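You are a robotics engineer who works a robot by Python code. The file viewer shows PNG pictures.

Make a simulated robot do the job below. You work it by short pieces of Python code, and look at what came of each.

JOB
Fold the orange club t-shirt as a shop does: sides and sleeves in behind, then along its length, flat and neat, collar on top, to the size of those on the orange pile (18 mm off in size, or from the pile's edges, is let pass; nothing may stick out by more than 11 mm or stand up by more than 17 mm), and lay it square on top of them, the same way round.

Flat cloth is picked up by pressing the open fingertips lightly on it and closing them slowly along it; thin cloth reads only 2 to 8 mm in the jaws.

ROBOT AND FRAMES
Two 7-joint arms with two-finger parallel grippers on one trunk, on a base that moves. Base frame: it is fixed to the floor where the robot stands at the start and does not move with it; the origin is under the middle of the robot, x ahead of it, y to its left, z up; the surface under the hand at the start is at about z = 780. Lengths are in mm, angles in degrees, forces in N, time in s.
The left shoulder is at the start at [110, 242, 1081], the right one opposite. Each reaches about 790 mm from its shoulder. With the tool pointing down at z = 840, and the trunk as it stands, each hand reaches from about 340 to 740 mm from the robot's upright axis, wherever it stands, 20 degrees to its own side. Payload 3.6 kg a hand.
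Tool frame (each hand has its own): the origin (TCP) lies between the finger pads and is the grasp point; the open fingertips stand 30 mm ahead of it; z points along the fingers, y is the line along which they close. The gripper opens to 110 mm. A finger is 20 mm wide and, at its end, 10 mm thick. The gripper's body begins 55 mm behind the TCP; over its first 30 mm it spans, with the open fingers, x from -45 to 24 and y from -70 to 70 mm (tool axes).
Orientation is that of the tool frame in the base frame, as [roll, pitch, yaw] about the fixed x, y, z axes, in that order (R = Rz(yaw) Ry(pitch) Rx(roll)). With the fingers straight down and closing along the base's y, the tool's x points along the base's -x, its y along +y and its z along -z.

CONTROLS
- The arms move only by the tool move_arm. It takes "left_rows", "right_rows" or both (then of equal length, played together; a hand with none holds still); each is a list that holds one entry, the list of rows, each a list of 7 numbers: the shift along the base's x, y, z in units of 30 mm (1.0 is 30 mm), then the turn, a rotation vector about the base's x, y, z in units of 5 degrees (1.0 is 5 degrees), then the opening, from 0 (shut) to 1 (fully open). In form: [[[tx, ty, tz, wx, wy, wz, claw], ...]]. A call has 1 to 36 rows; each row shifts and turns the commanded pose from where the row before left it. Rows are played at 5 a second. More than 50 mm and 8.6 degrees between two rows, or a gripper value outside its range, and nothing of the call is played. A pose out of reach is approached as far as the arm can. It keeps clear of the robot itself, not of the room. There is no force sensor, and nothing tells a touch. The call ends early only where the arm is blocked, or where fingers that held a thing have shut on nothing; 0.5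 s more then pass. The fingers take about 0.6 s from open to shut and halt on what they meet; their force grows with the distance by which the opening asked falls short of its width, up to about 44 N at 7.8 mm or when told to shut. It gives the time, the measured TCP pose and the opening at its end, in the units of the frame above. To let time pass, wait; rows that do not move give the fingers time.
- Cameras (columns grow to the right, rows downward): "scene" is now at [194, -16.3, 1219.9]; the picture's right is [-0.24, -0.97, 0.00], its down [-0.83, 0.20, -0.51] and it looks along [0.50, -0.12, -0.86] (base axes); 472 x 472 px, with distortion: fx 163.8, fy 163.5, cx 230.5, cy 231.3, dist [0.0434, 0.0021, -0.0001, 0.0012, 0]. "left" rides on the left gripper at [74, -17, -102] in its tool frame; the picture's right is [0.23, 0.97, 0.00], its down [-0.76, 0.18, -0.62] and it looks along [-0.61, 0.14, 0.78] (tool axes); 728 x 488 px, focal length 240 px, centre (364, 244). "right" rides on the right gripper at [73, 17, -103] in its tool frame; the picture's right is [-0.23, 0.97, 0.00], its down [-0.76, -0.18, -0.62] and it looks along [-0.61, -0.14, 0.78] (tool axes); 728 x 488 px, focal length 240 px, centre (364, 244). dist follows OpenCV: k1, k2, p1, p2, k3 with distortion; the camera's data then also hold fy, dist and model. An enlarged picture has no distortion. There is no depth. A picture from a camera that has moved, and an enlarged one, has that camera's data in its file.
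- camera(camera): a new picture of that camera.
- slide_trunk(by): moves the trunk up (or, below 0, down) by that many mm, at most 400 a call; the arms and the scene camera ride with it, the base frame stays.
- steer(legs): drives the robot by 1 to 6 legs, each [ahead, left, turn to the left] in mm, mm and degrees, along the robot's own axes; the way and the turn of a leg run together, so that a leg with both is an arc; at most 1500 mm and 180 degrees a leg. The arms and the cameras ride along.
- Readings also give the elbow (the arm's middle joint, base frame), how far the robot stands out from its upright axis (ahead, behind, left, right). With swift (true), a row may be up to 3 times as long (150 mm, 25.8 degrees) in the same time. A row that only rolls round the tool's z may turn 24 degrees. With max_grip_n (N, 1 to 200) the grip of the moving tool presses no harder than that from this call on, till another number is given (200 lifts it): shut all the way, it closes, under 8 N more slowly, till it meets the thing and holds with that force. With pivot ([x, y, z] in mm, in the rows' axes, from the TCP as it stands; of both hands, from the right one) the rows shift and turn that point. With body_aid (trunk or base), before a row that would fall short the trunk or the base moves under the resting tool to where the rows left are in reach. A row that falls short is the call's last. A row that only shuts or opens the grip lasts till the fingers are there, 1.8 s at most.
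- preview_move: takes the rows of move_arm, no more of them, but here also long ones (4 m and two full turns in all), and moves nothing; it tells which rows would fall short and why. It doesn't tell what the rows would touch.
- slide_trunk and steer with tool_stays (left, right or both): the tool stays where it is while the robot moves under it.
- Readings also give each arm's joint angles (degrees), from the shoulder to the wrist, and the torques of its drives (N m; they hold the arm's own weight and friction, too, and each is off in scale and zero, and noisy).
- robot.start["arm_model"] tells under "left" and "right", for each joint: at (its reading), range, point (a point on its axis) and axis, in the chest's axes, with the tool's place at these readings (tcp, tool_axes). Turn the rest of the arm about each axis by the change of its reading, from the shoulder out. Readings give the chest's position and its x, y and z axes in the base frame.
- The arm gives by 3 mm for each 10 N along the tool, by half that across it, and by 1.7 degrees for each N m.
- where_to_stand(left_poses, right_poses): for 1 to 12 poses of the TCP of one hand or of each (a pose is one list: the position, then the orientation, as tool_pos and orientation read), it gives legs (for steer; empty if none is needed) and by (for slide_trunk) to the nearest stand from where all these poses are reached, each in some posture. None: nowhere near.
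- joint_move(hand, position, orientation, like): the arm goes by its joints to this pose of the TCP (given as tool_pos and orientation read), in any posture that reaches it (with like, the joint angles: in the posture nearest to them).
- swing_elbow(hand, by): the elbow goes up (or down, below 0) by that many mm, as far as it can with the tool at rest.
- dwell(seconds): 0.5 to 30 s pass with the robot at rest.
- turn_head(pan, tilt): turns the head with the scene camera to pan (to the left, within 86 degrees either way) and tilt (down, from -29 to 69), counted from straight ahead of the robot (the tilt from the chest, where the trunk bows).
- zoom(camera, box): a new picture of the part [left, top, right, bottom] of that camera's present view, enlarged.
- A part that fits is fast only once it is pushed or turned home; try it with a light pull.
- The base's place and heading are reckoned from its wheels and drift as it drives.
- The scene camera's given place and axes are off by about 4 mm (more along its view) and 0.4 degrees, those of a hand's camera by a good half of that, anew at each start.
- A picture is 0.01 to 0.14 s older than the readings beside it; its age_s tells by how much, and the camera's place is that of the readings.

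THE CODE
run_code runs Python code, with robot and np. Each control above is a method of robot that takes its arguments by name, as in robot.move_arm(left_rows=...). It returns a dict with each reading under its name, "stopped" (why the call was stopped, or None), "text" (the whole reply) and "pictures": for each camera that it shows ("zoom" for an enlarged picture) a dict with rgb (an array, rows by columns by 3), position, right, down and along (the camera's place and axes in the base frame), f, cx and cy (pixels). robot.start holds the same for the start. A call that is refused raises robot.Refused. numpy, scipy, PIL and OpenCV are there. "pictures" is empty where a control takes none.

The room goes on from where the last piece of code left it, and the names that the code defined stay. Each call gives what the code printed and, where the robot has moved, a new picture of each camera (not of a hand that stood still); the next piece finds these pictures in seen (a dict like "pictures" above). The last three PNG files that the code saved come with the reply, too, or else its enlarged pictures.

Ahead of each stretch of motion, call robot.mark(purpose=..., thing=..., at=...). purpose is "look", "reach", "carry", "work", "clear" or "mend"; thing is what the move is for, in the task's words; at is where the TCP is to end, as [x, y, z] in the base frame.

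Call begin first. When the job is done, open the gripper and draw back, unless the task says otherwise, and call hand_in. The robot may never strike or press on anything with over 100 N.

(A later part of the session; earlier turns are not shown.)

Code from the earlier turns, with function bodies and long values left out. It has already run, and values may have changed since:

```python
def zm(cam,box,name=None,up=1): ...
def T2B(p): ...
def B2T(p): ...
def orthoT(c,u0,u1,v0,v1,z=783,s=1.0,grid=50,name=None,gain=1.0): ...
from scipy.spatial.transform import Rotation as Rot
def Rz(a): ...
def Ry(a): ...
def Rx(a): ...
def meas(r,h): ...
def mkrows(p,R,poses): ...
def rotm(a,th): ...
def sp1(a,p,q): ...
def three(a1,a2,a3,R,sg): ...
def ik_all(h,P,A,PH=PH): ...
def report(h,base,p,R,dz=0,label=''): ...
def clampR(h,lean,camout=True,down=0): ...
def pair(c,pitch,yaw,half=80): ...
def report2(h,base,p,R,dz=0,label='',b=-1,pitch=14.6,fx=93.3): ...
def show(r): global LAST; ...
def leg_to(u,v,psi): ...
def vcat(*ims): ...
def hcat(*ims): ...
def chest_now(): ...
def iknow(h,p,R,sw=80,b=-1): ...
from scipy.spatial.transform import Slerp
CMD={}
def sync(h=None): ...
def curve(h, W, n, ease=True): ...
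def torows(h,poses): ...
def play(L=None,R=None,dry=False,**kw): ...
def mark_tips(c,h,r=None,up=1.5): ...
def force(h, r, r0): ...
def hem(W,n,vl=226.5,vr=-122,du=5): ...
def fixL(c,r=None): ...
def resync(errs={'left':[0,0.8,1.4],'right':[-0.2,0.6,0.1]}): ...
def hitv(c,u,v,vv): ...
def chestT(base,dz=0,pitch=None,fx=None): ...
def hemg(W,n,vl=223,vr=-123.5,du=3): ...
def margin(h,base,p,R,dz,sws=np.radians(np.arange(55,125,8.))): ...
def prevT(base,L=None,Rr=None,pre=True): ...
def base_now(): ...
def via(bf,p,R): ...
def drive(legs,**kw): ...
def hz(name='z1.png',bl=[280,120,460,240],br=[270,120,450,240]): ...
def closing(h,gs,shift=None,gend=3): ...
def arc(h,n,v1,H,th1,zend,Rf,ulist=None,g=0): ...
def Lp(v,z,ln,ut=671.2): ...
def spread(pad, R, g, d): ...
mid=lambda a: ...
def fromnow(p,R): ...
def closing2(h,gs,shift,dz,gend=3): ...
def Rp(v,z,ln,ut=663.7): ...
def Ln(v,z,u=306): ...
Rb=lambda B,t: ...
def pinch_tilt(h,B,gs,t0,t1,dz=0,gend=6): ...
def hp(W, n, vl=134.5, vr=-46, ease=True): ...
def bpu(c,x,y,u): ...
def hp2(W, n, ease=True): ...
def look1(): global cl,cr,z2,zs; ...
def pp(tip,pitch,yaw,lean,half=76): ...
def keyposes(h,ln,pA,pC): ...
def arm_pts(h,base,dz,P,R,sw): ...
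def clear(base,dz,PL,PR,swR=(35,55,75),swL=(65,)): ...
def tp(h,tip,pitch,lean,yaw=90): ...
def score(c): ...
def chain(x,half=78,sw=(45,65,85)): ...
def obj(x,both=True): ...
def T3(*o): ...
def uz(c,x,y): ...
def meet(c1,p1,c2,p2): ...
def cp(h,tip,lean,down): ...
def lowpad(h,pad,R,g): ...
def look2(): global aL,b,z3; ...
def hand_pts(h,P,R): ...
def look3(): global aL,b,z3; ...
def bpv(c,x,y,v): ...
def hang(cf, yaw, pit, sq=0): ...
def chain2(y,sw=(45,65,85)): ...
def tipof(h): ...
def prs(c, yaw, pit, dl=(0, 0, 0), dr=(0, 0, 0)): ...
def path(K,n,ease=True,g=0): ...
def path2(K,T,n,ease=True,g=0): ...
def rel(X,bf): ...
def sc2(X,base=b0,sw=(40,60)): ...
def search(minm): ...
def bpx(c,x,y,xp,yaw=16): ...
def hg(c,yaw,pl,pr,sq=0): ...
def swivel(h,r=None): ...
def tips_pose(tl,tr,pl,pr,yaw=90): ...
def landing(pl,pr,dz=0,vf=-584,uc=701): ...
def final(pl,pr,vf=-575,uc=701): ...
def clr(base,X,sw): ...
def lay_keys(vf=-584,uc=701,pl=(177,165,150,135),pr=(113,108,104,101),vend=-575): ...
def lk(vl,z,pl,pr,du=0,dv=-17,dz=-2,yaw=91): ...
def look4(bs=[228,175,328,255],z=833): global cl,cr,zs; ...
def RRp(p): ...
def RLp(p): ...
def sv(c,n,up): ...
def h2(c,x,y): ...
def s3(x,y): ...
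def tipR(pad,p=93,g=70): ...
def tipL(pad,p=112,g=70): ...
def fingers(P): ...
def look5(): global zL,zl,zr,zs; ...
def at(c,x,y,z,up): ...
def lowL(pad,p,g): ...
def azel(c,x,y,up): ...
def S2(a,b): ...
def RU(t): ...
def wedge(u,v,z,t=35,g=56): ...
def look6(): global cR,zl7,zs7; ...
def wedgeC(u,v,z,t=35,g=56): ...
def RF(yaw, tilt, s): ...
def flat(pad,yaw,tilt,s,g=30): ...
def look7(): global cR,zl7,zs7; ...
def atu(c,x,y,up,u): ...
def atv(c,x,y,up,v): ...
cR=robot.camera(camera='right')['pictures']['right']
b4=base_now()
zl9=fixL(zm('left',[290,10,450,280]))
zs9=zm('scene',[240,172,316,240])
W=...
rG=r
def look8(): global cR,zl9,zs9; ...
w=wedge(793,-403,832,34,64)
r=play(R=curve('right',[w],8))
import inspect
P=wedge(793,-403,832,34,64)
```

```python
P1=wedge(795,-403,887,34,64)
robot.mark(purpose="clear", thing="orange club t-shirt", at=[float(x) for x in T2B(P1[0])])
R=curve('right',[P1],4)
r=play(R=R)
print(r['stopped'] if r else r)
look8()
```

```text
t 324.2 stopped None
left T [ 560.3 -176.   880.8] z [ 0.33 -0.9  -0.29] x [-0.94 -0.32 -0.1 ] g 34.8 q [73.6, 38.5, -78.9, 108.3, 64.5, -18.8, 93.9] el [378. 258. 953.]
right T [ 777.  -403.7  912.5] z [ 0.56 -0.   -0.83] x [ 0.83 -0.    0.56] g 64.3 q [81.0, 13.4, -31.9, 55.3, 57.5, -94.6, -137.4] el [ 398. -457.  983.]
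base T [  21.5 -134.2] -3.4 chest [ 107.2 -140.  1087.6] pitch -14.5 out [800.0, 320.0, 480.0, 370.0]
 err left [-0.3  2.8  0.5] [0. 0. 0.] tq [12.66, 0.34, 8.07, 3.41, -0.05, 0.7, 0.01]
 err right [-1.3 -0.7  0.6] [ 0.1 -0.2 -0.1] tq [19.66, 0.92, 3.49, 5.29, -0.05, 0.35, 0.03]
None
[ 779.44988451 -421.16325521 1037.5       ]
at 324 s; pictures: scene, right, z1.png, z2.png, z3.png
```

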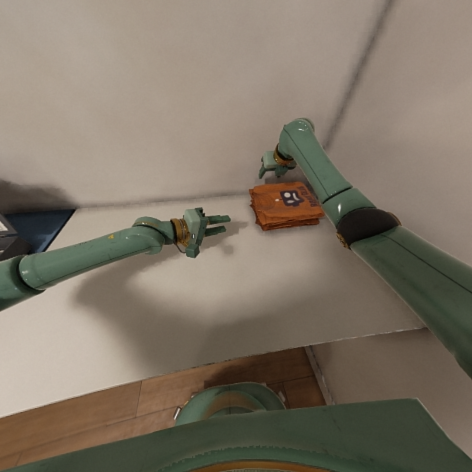

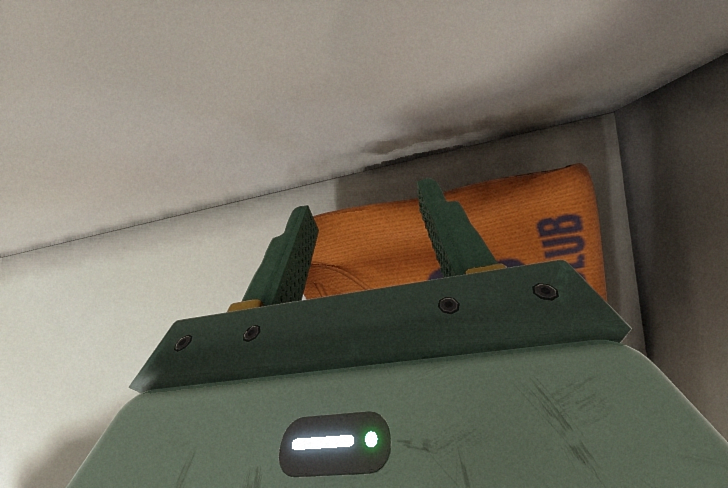

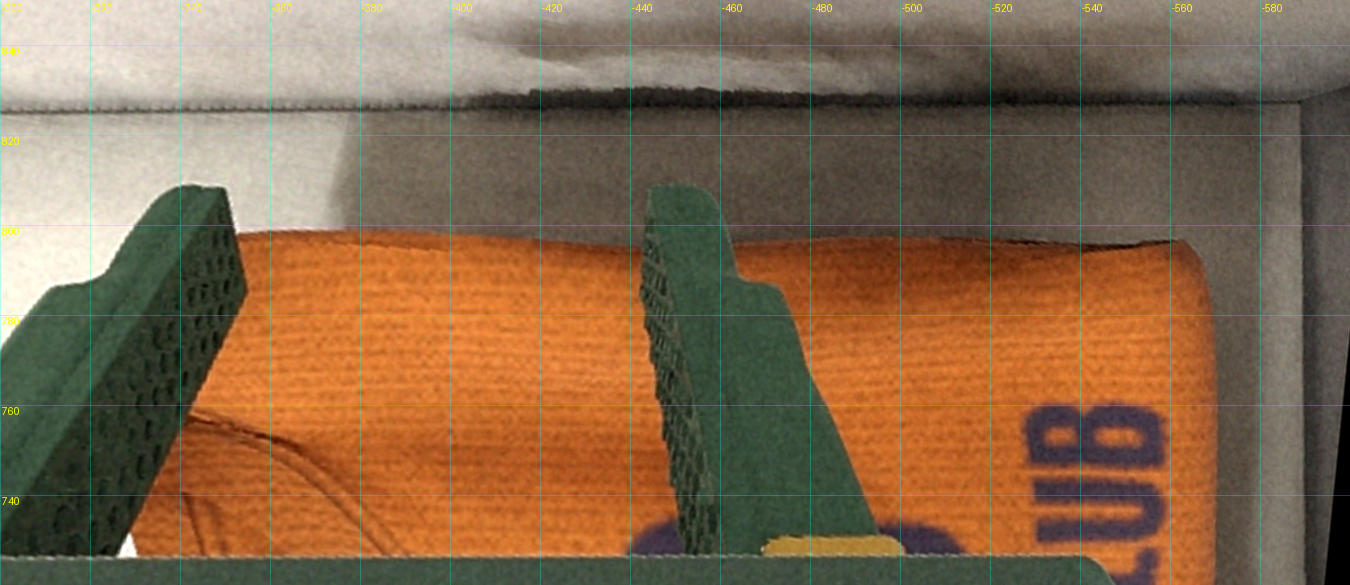

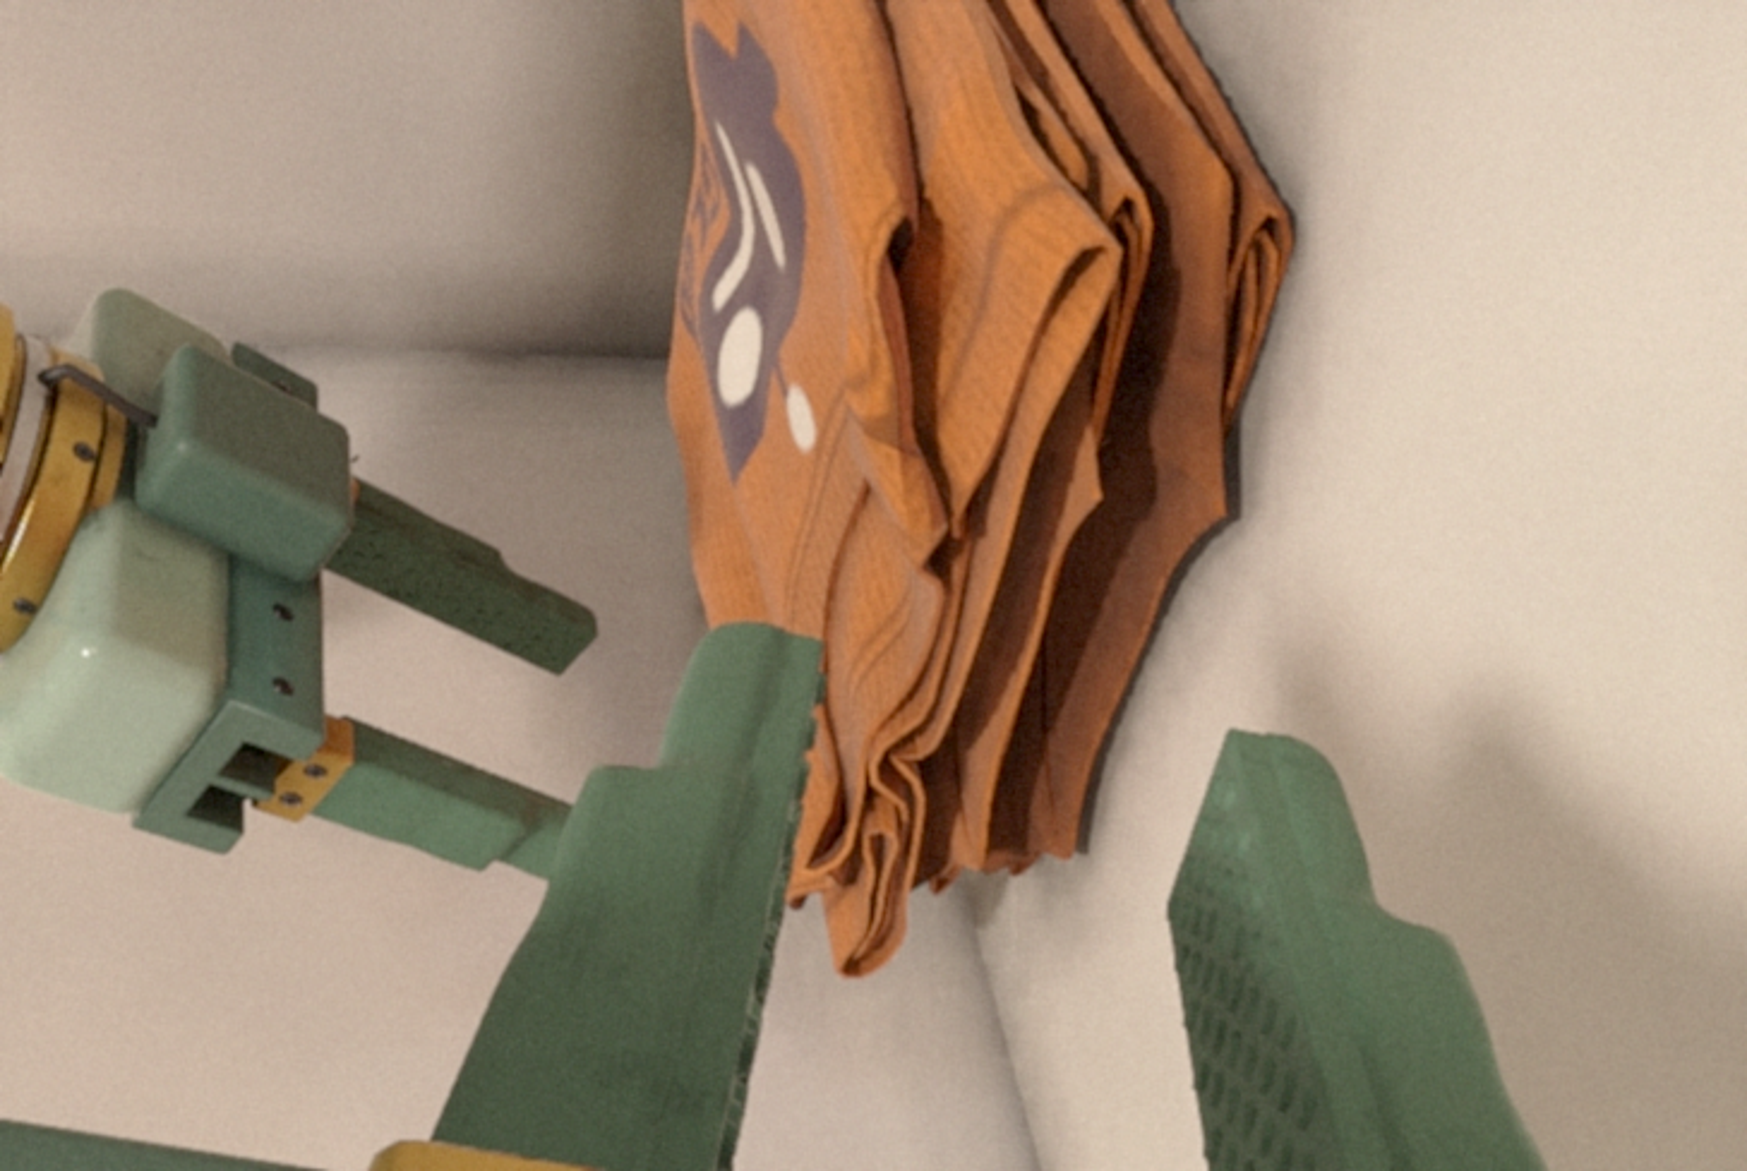

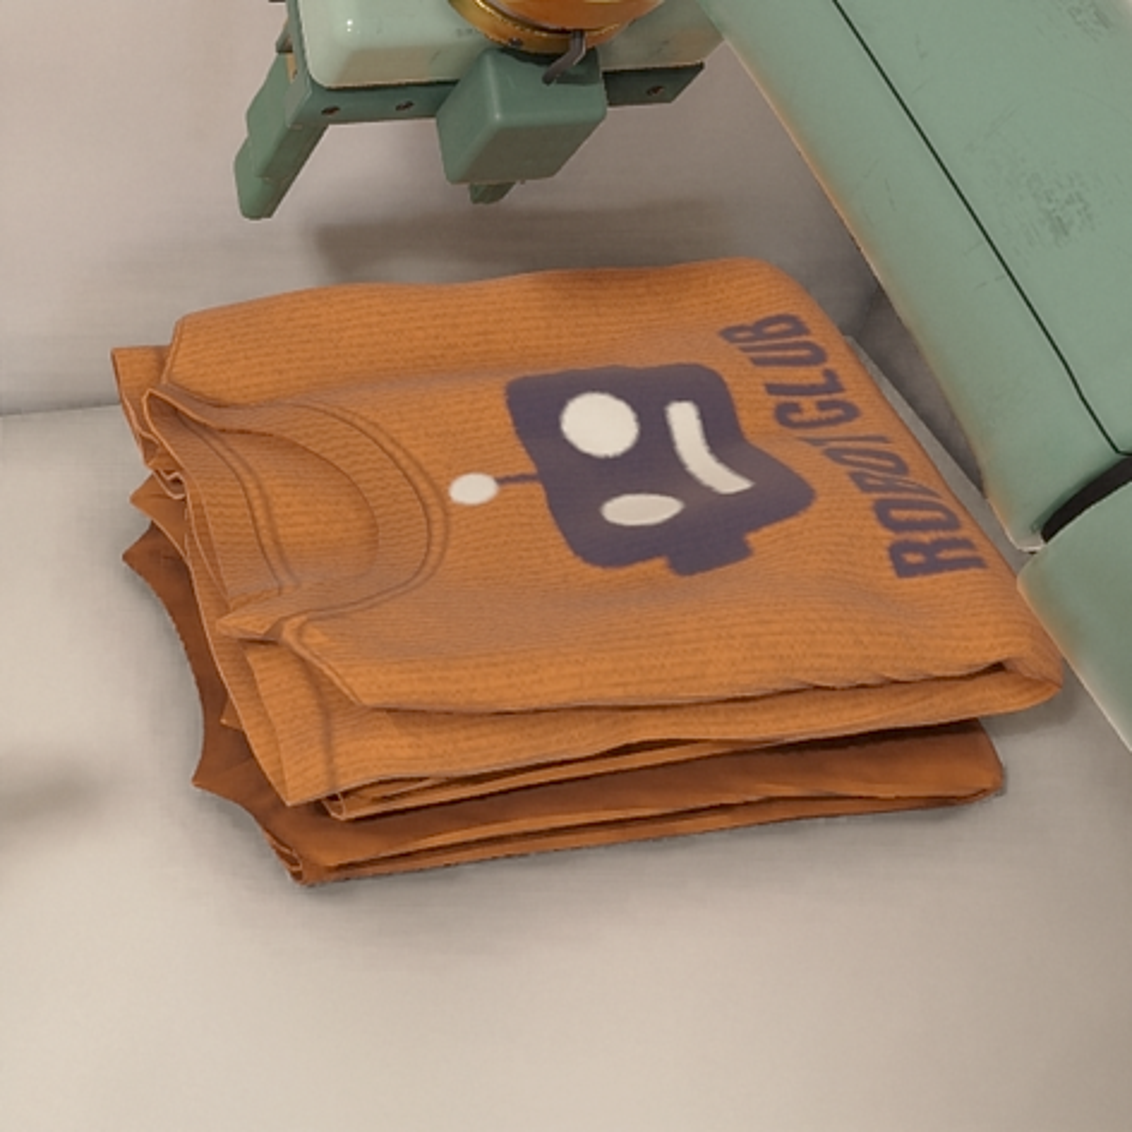

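```python
sA=zm('scene',(240,170,330,240)); print(sA['rgb'].shape, sA['f'], B2T(sA['position']))
lA=fixL(zm('left',(270,40,430,280))); print(lA['rgb'].shape, lA['f'], B2T(lA['position']))
lfull=fixL(robot.camera(camera='left')['pictures']['left'])
sv(sA,'z1.png',2.4); sv(lA,'z2.png',2.0); sv(lfull,'z3.png',1.5)
```

```text
(472, 472, 3) 875.0 [ 221.6369031 -155.3329752 1235.5      ]
(488, 728, 3) 487.7 [ 461.59522115 -110.38500171  920.99659875]
at 324 s; pictures: z1.png, z2.png, z3.png
```

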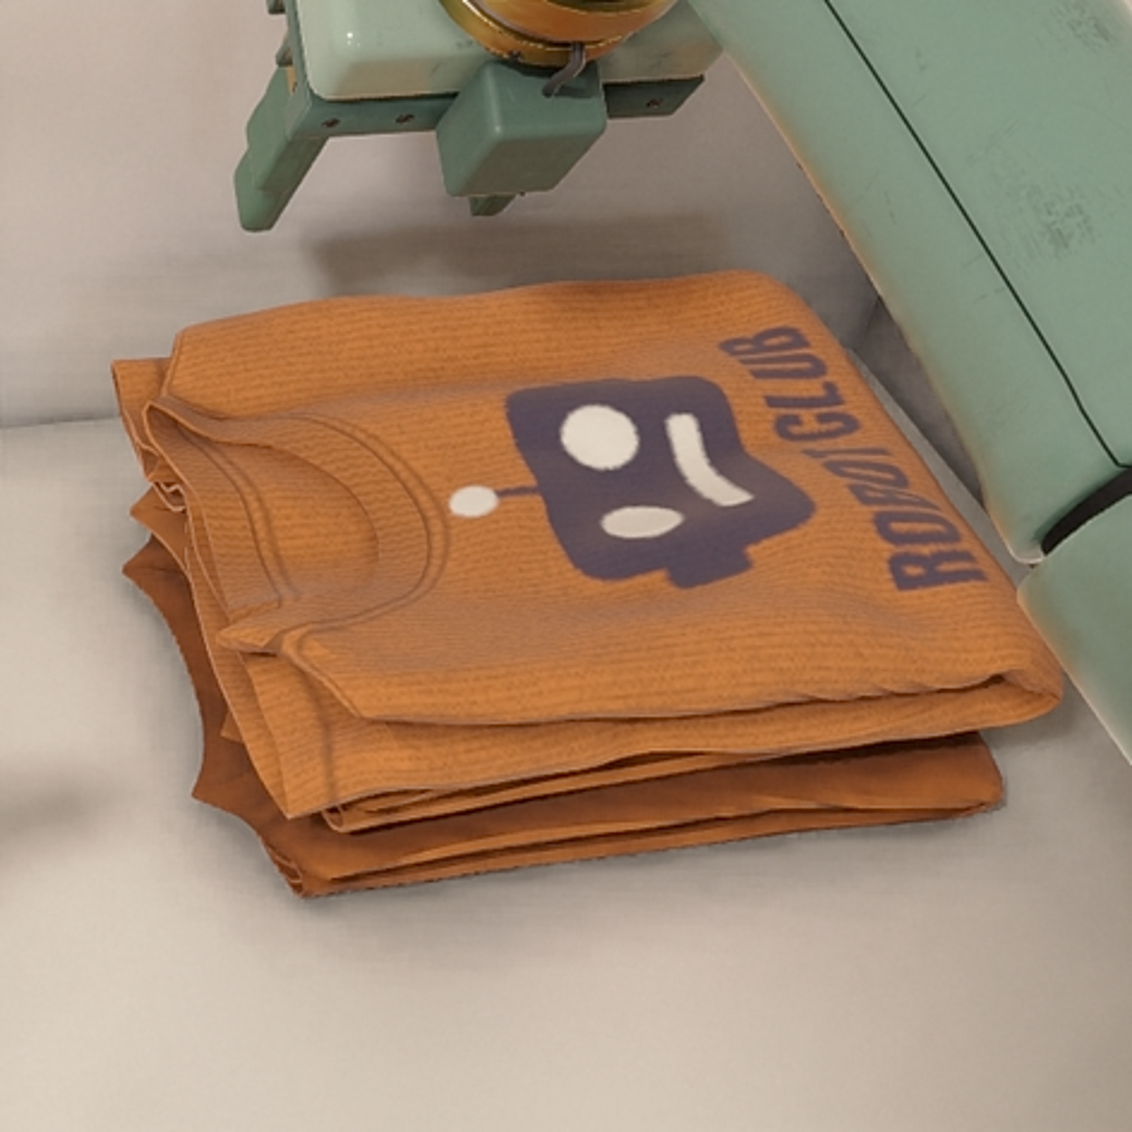

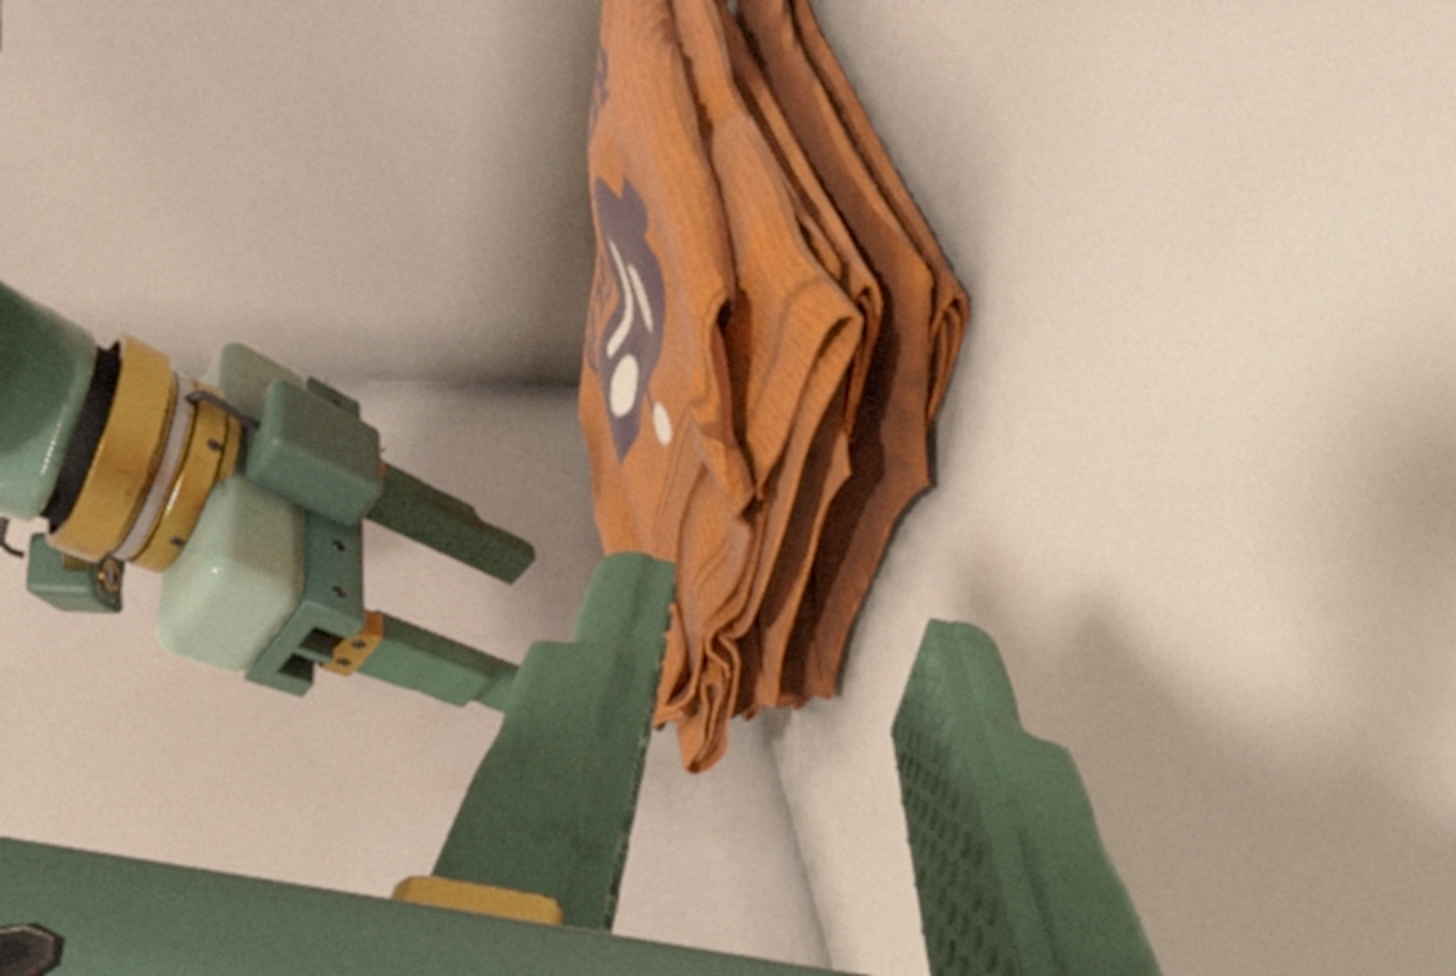

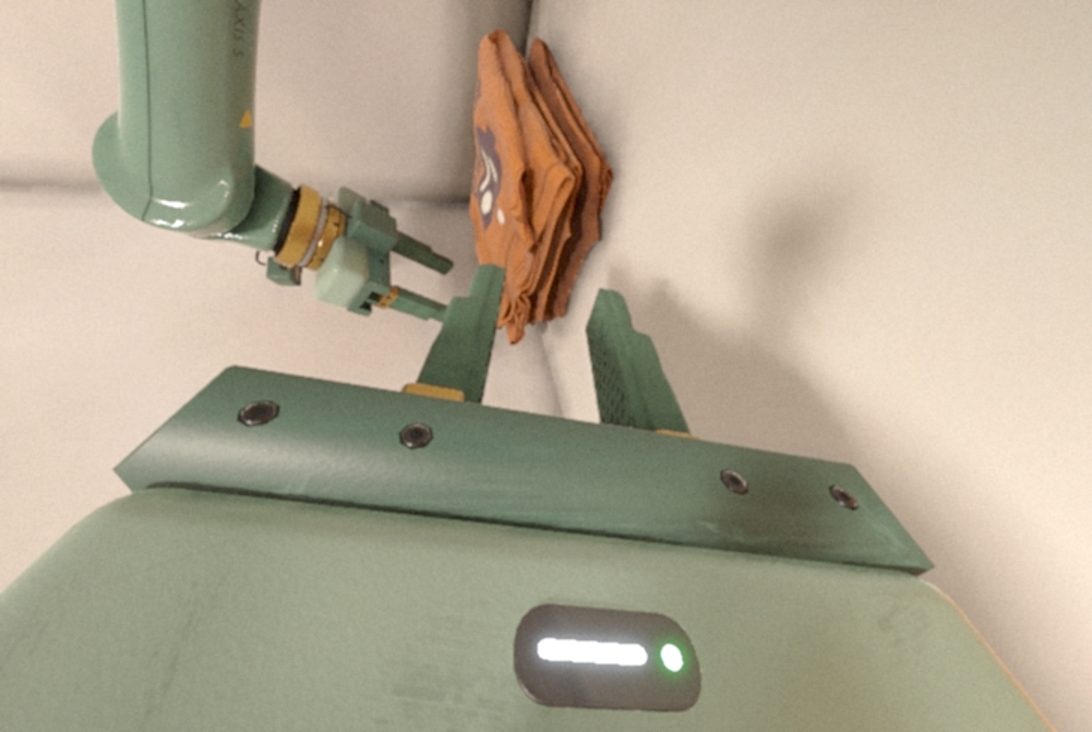

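```python
pts={'antenna':((473,500),(662,423)),'far eye':((599,437),(623,386)),'near eye':((641,522),(641,297)),
'mouth far':((680,416),(611,355)),'mouth near':((745,500),(612,241)),'logo fartop':((507,395),(622,462)),'logo nearbot':((815,512),(597,180)),
'near hem':((288,818),(862,320)),'far hem':((112,360),(697,772)),'near shoulder':((365,718),(728,295)),'near collar tip':((217,635),(752,505)),
'pile2 near tip':((222,737),(850,476)),'pile1 near tip':((192,795),(927,488)),'pile2 far tip':((131,512),(772,708)),'pile1 far tip':((122,572),(830,697)),'pile2 near corner':((342,832),(878,300)),'pile1 near corner':((303,896),(966,300)),
'far collar tip':((145,408),(657,722))}
for k,(a,b) in pts.items():
    print(k, T3((sA,a[0]/2.4,a[1]/2.4),(lA,b[0]/2,b[1]/2)))
```

```text
antenna (array([ 697.9, -417.3,  842.3]), array([2.3, 2.3]))
far eye (array([ 715.3, -462.7,  848.2]), array([1.7, 1.7]))
near eye (array([ 676.5, -460.9,  845.2]), array([2., 2.]))
mouth far (array([ 721.4, -491.8,  848.4]), array([1.6, 1.6]))
mouth near (array([ 673.2, -489.8,  852.1]), array([2.1, 2.1]))
logo fartop (array([ 735.9, -440.9,  850.9]), array([2.8, 2.8]))
logo nearbot (array([ 658.7, -503.1,  856.9]), array([2.2, 2.2]))
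near hem (array([ 601.2, -333.7,  816.2]), array([2.6, 2.6]))
far hem (array([ 808.9, -334. ,  828.1]), array([2.3, 2.3]))
near shoulder (array([ 608.1, -352.8,  845.9]), array([1.6, 1.6]))
near collar tip (array([ 656.6, -327.1,  836.1]), array([2.9, 2.9]))
pile2 near tip (array([ 645.3, -328.4,  807.3]), array([1.9, 1.9]))
pile1 near tip (array([ 643.5, -321.3,  785.6]), array([2.3, 2.3]))
pile2 far tip (array([ 756.1, -328.4,  806.4]), array([0.9, 0.9]))
pile1 far tip (array([ 749.9, -326.3,  785.2]), array([2.1, 2.1]))
pile2 near corner (array([ 605.8, -352.6,  803.8]), array([1.6, 1.6]))
pile1 near corner (array([ 598.6, -342. ,  784.8]), array([2.8, 2.8]))
far collar tip (array([ 754.4, -326.3,  850.9]), array([2., 2.]))
at 324 s; pictures: none, as the robot has not moved
```

```python
P2=wedge(812,-362,876,34,84)
print(clr(b4,{'left':(CMD['left'][0],CMD['left'][1]),'right':(P2[0],P2[1])},(35,)))
robot.mark(purpose="reach", thing="orange club t-shirt, far shoulder edge", at=[float(x) for x in T2B(P2[0])])
R=curve('right',[P2],4)
r=play(R=R)
cRa2=zm('right',(200,130,520,330))
orthoT(cRa2,720,850,-470,-290,z=832,s=7,grid=10,gain=1.5,name='z1.png')
sv(cRa2,'z2.png',2)
print(B2T(cRa2['position']))
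```

```text
(array([[188.15854777, 146.6007803 ,  22.46468289,  30.24048741]]), np.float64(393.80098261187754), np.float64(570.7211906147886), np.float64(61.751526640996026))
t 325.5 stopped None
left T [ 560.4 -176.1  880.8] z [ 0.33 -0.9  -0.29] x [-0.94 -0.32 -0.1 ] g 34.8 q [73.6, 38.5, -78.8, 108.3, 64.5, -18.8, 93.9] el [378. 258. 953.]
right T [ 794.7 -363.2  900.8] z [ 0.56  0.   -0.83] x [ 0.83 -0.    0.56] g 84.2 q [84.6, 7.0, -34.8, 44.7, 53.3, -87.8, -138.6] el [ 411. -422.  999.]
base T [  21.5 -134.2] -3.4 chest [ 107.3 -140.1 1087.6] pitch -14.5 out [820.0, 320.0, 480.0, 340.0]
 err left [-0.3  2.7  0.5] [0. 0. 0.] tq [13.06, 0.8, 7.94, 3.36, -0.04, 0.74, -0.01]
 err right [-0.5 -1.2 -0.1] [ 0.2  0.1 -0.2] tq [20.17, 0.21, 2.81, 5.59, -0.14, 0.42, -0.01]
[ 797.62064505 -380.47832604 1025.8       ]
at 325 s; pictures: scene, right, z1.png, z2.png
```

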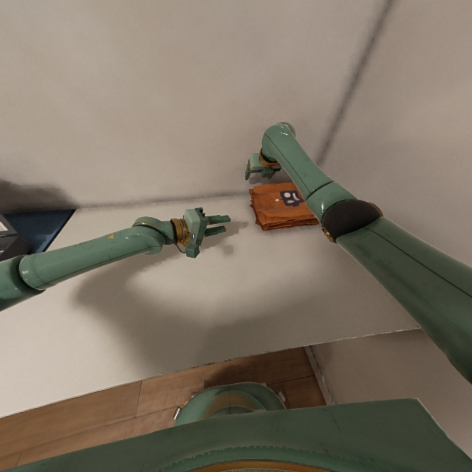

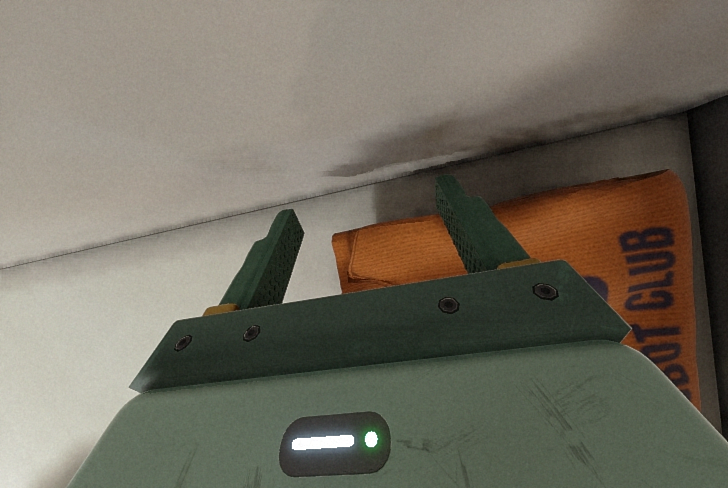

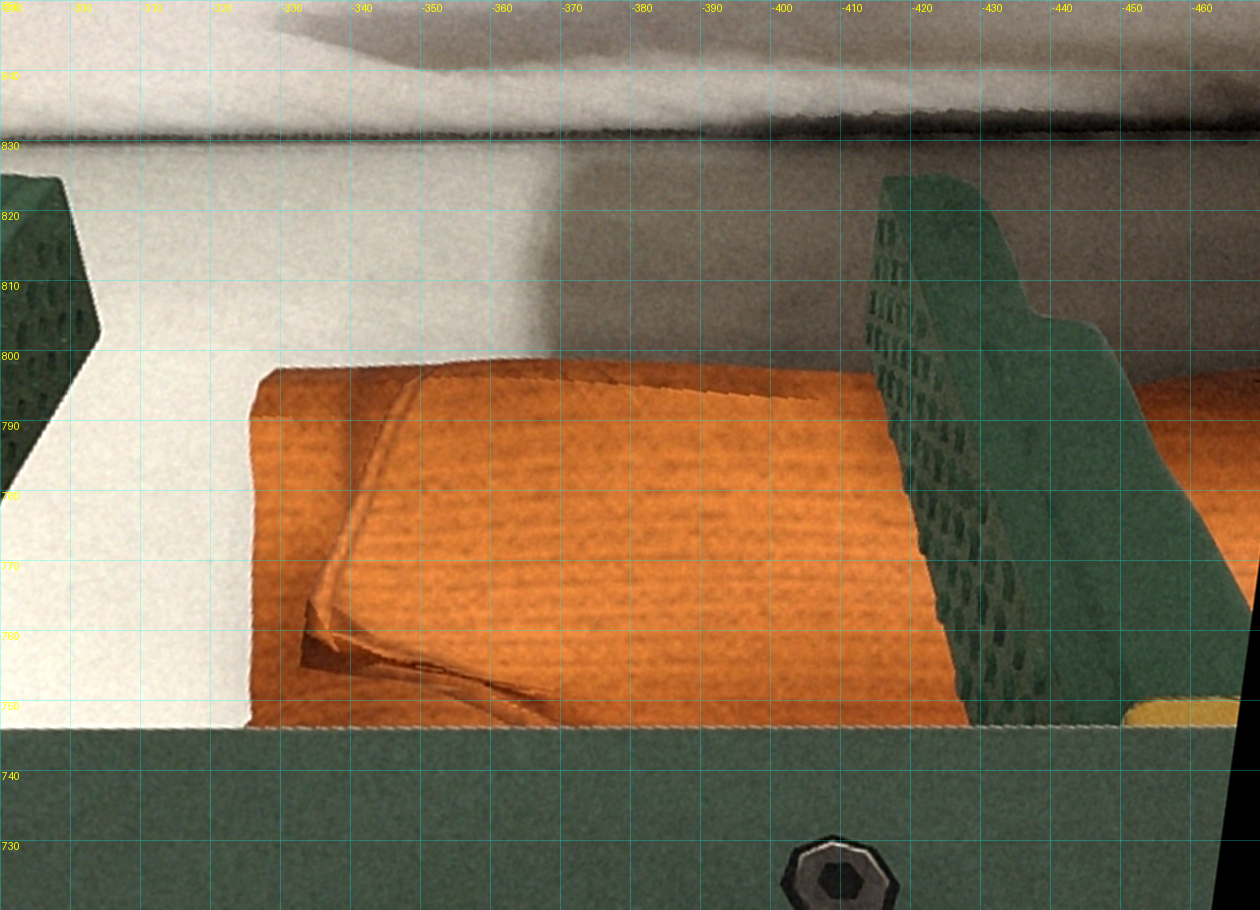

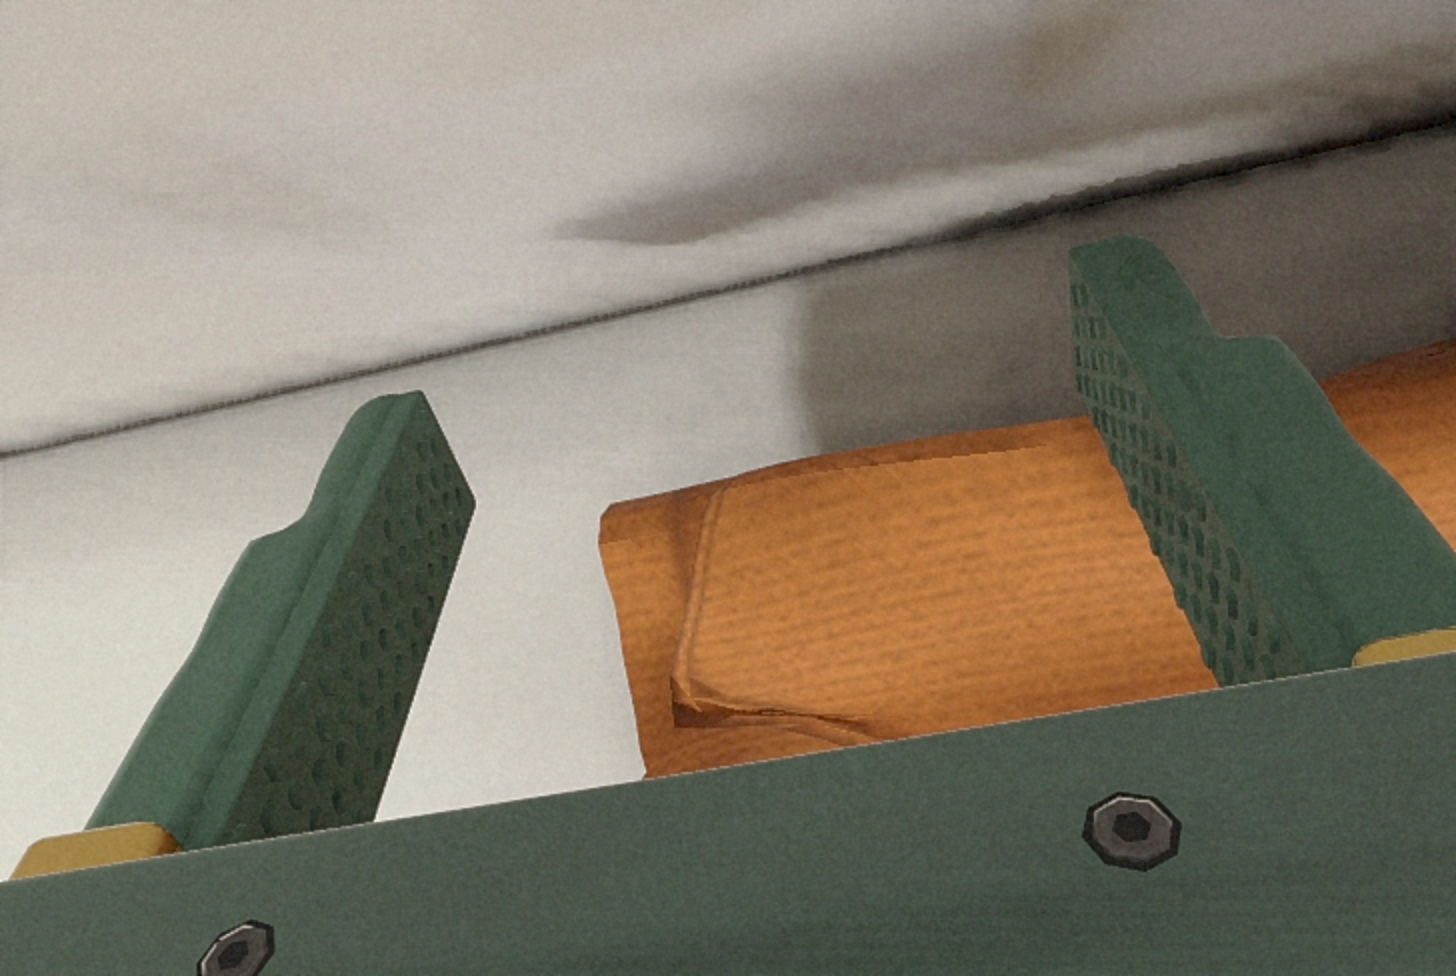

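```python
A=wedge(815,-361,850,34,32); B=wedge(813,-361,832.5,34,32); C=wedge(787,-361,832.5,32,32)
for P in (A,B,C): print(clr(b4,{'left':(CMD['left'][0],CMD['left'][1]),'right':(P[0],P[1])},(35,))[0])
robot.mark(purpose="work", thing="orange club t-shirt, tuck the far corner in", at=[float(x) for x in T2B(C[0])])
R=curve('right',[A,B],5)+curve('right',[C],7)
r=play(R=R)
look8()
```

```text
[[175.7452251  150.75131243  19.46468289  29.53280608]]
[[167.67115927 150.42003979  21.46468289  29.64503245]]
[[165.29497428 136.08180745  42.19378376  32.34888913]]
t 328.2 stopped None
left T [ 560.3 -175.8  881. ] z [ 0.33 -0.9  -0.29] x [-0.94 -0.32 -0.1 ] g 34.8 q [73.6, 38.5, -78.9, 108.3, 64.5, -18.7, 93.9] el [378. 258. 953.]
right T [ 770.4 -361.5  859.5] z [ 0.53 -0.   -0.85] x [ 0.85 -0.    0.53] g 31.9 q [77.1, 9.7, -35.0, 54.0, 53.4, -90.6, -134.6] el [ 395. -435.  961.]
base T [  21.5 -134.2] -3.4 chest [ 107.1 -139.9 1087.7] pitch -14.5 out [790.0, 320.0, 480.0, 350.0]
 err left [-0.4  3.   0.7] [0. 0. 0.] tq [12.27, 0.21, 7.85, 3.39, -0.07, 0.75, 0.0]
 err right [-0.7 -0.5  1.6] [ 0.1 -0.2 -0.1] tq [16.92, 0.67, 2.62, 4.68, 0.04, -0.01, 0.06]
[ 777.36632906 -378.86504252  984.5       ]
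at 330 s; pictures: scene, right, z1.png, z2.png, z3.png
```

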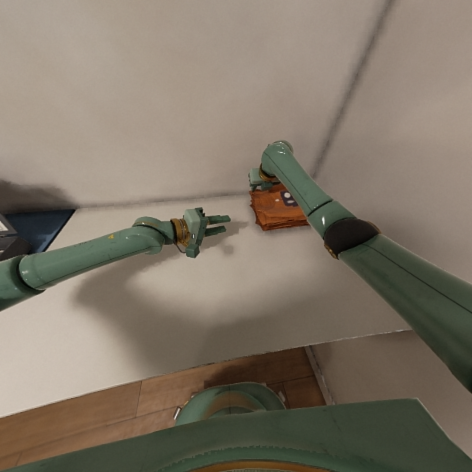

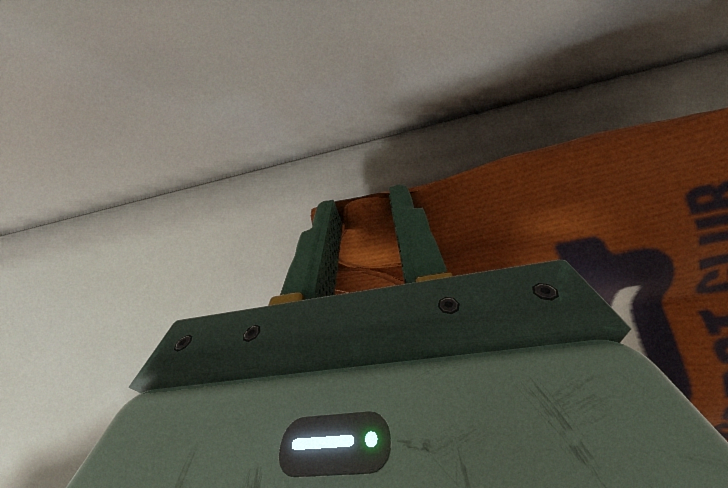

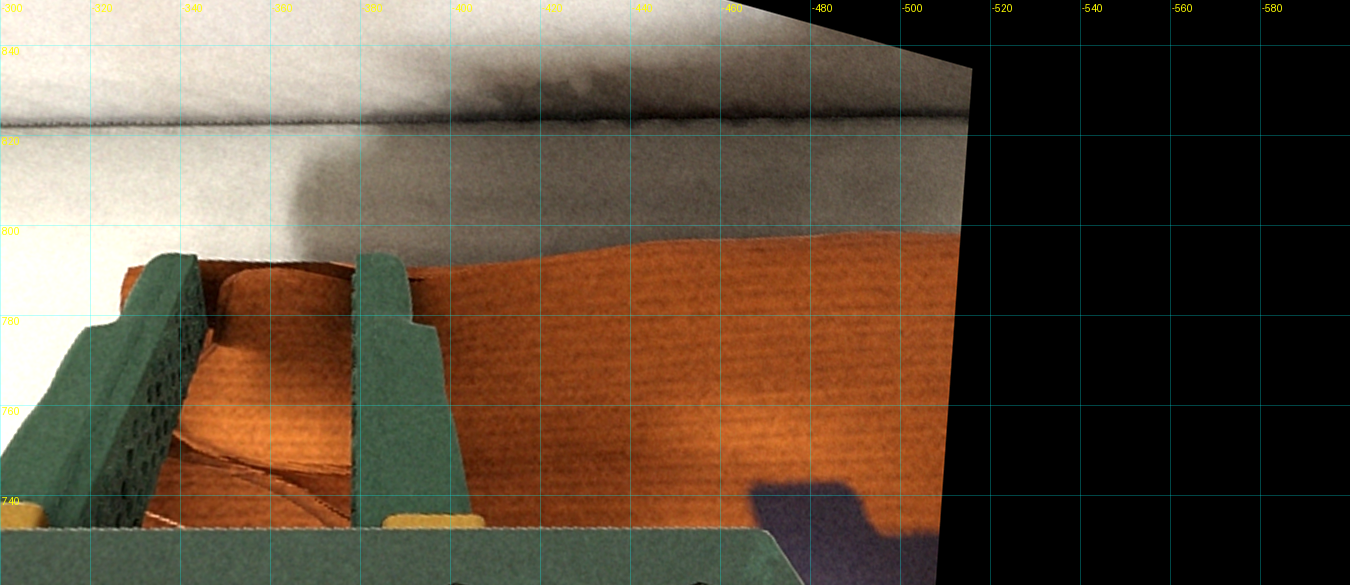

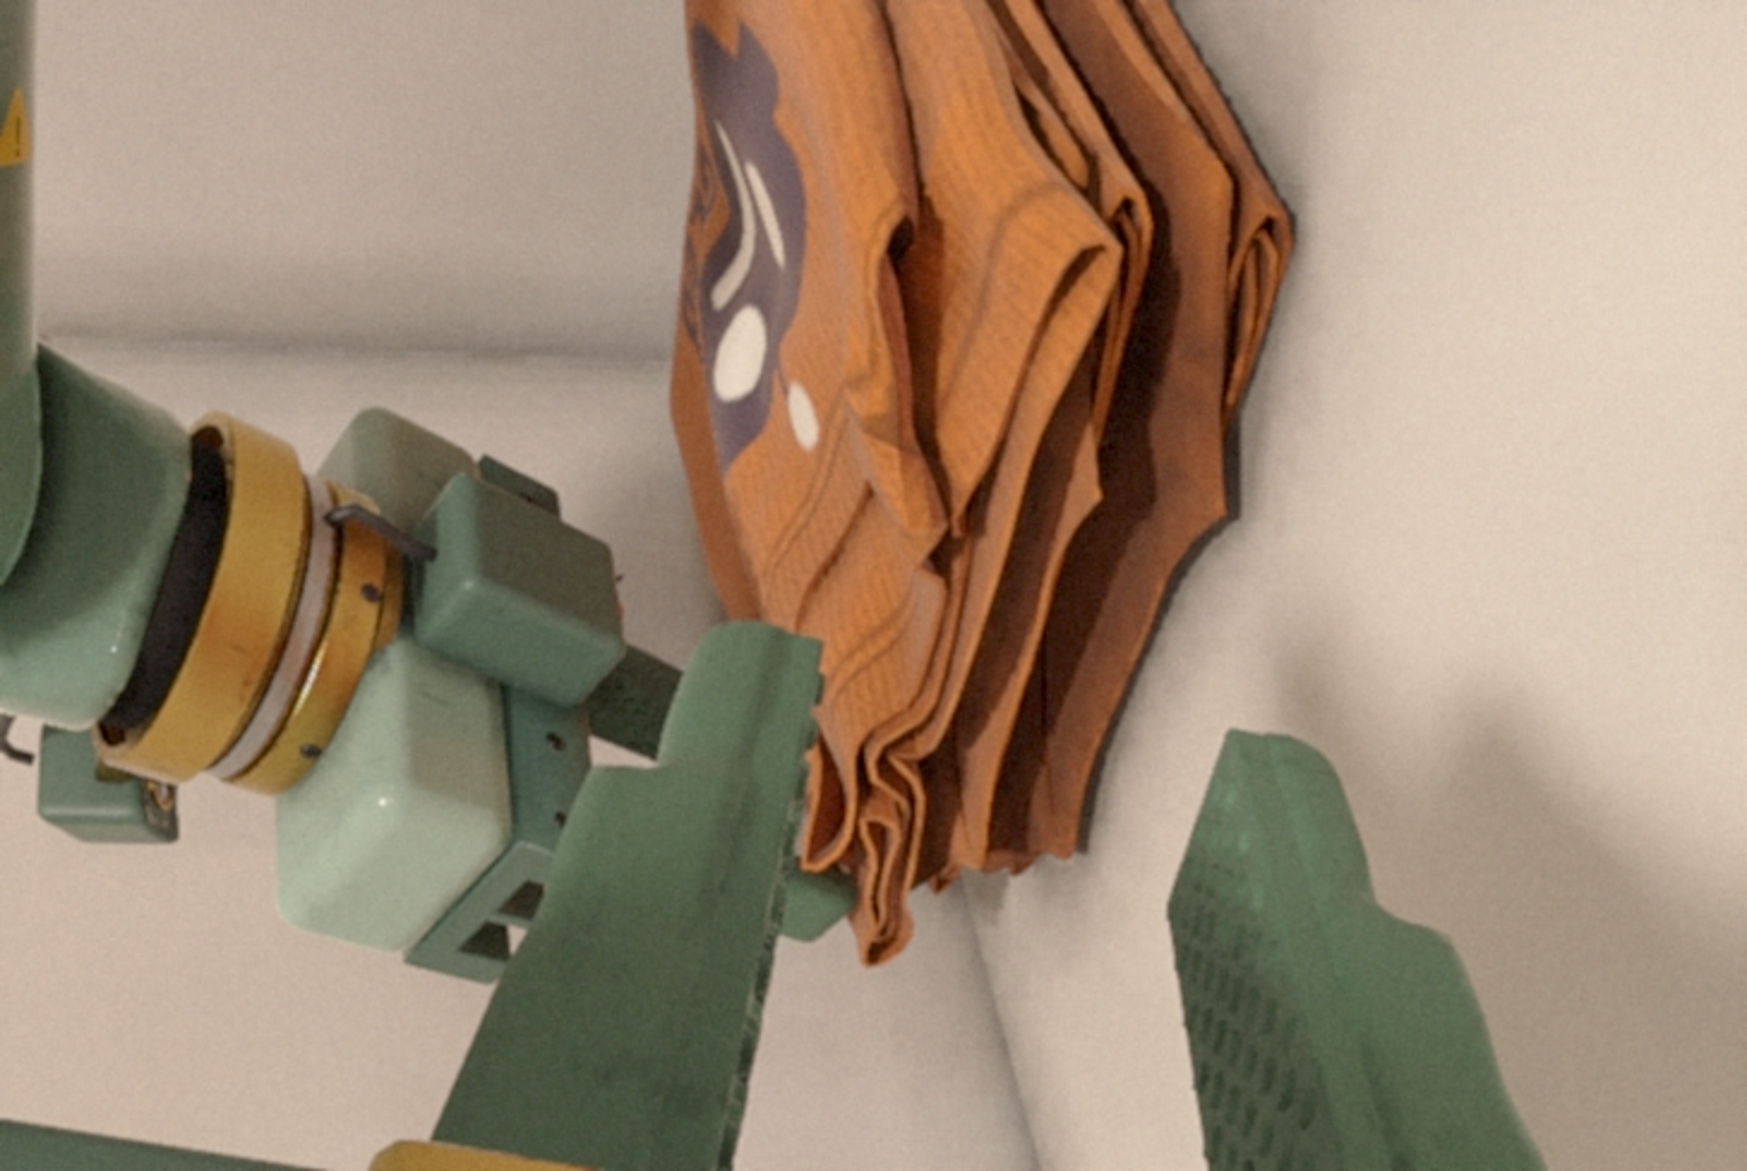

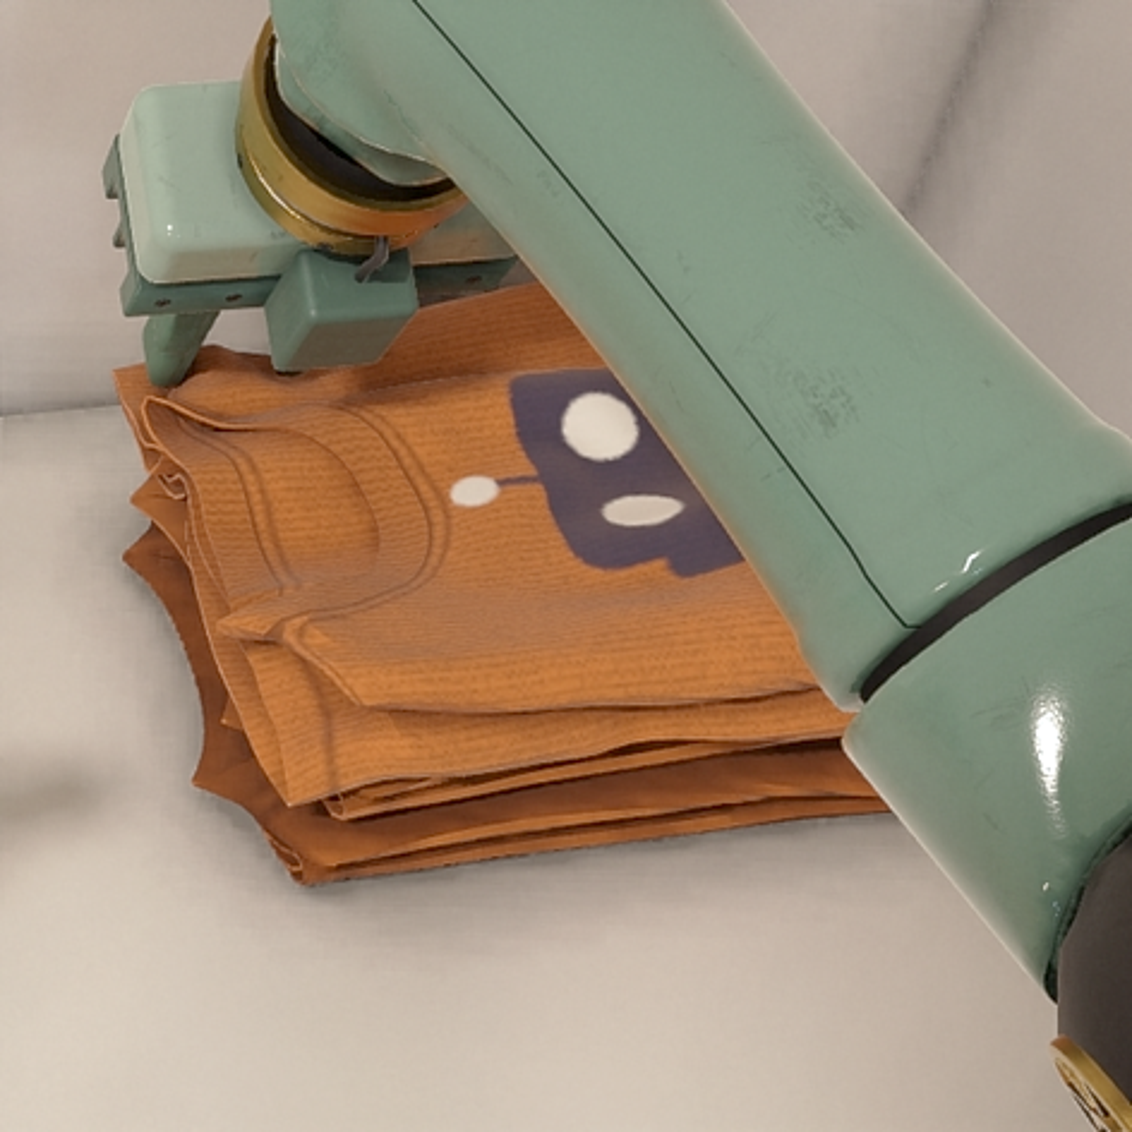

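```python
P1=wedge(792,-366,884,33,80)
P0=wedge(788,-361,858,32,34)
robot.mark(purpose="clear", thing="orange club t-shirt", at=[float(x) for x in T2B(P1[0])])
R=curve('right',[P0,P1],6)
r=play(R=R)
look8()
```

```text
t 331.5 stopped None
left T [ 560.4 -175.9  880.8] z [ 0.33 -0.9  -0.29] x [-0.94 -0.32 -0.1 ] g 34.8 q [73.6, 38.5, -78.9, 108.3, 64.5, -18.8, 93.9] el [378. 258. 953.]
right T [ 775.2 -367.3  909.5] z [ 0.54 -0.   -0.84] x [ 0.84 -0.    0.54] g 79.7 q [81.6, 9.6, -33.3, 54.3, 56.4, -96.6, -133.5] el [ 404. -437.  984.]
base T [  21.5 -134.2] -3.4 chest [ 107.3 -140.  1087.6] pitch -14.5 out [800.0, 320.0, 480.0, 350.0]
 err left [-0.2  2.8  0.5] [0. 0. 0.] tq [12.57, 0.42, 7.86, 3.37, -0.03, 0.72, 0.0]
 err right [-0.5 -1.3  0.3] [-0.1  0.2 -0.2] tq [19.09, 0.44, 3.13, 5.58, -0.21, 0.35, 0.03]
[ 780.63254381 -384.3724776  1034.5       ]
at 331 s; pictures: scene, right, z1.png, z2.png, z3.png
```

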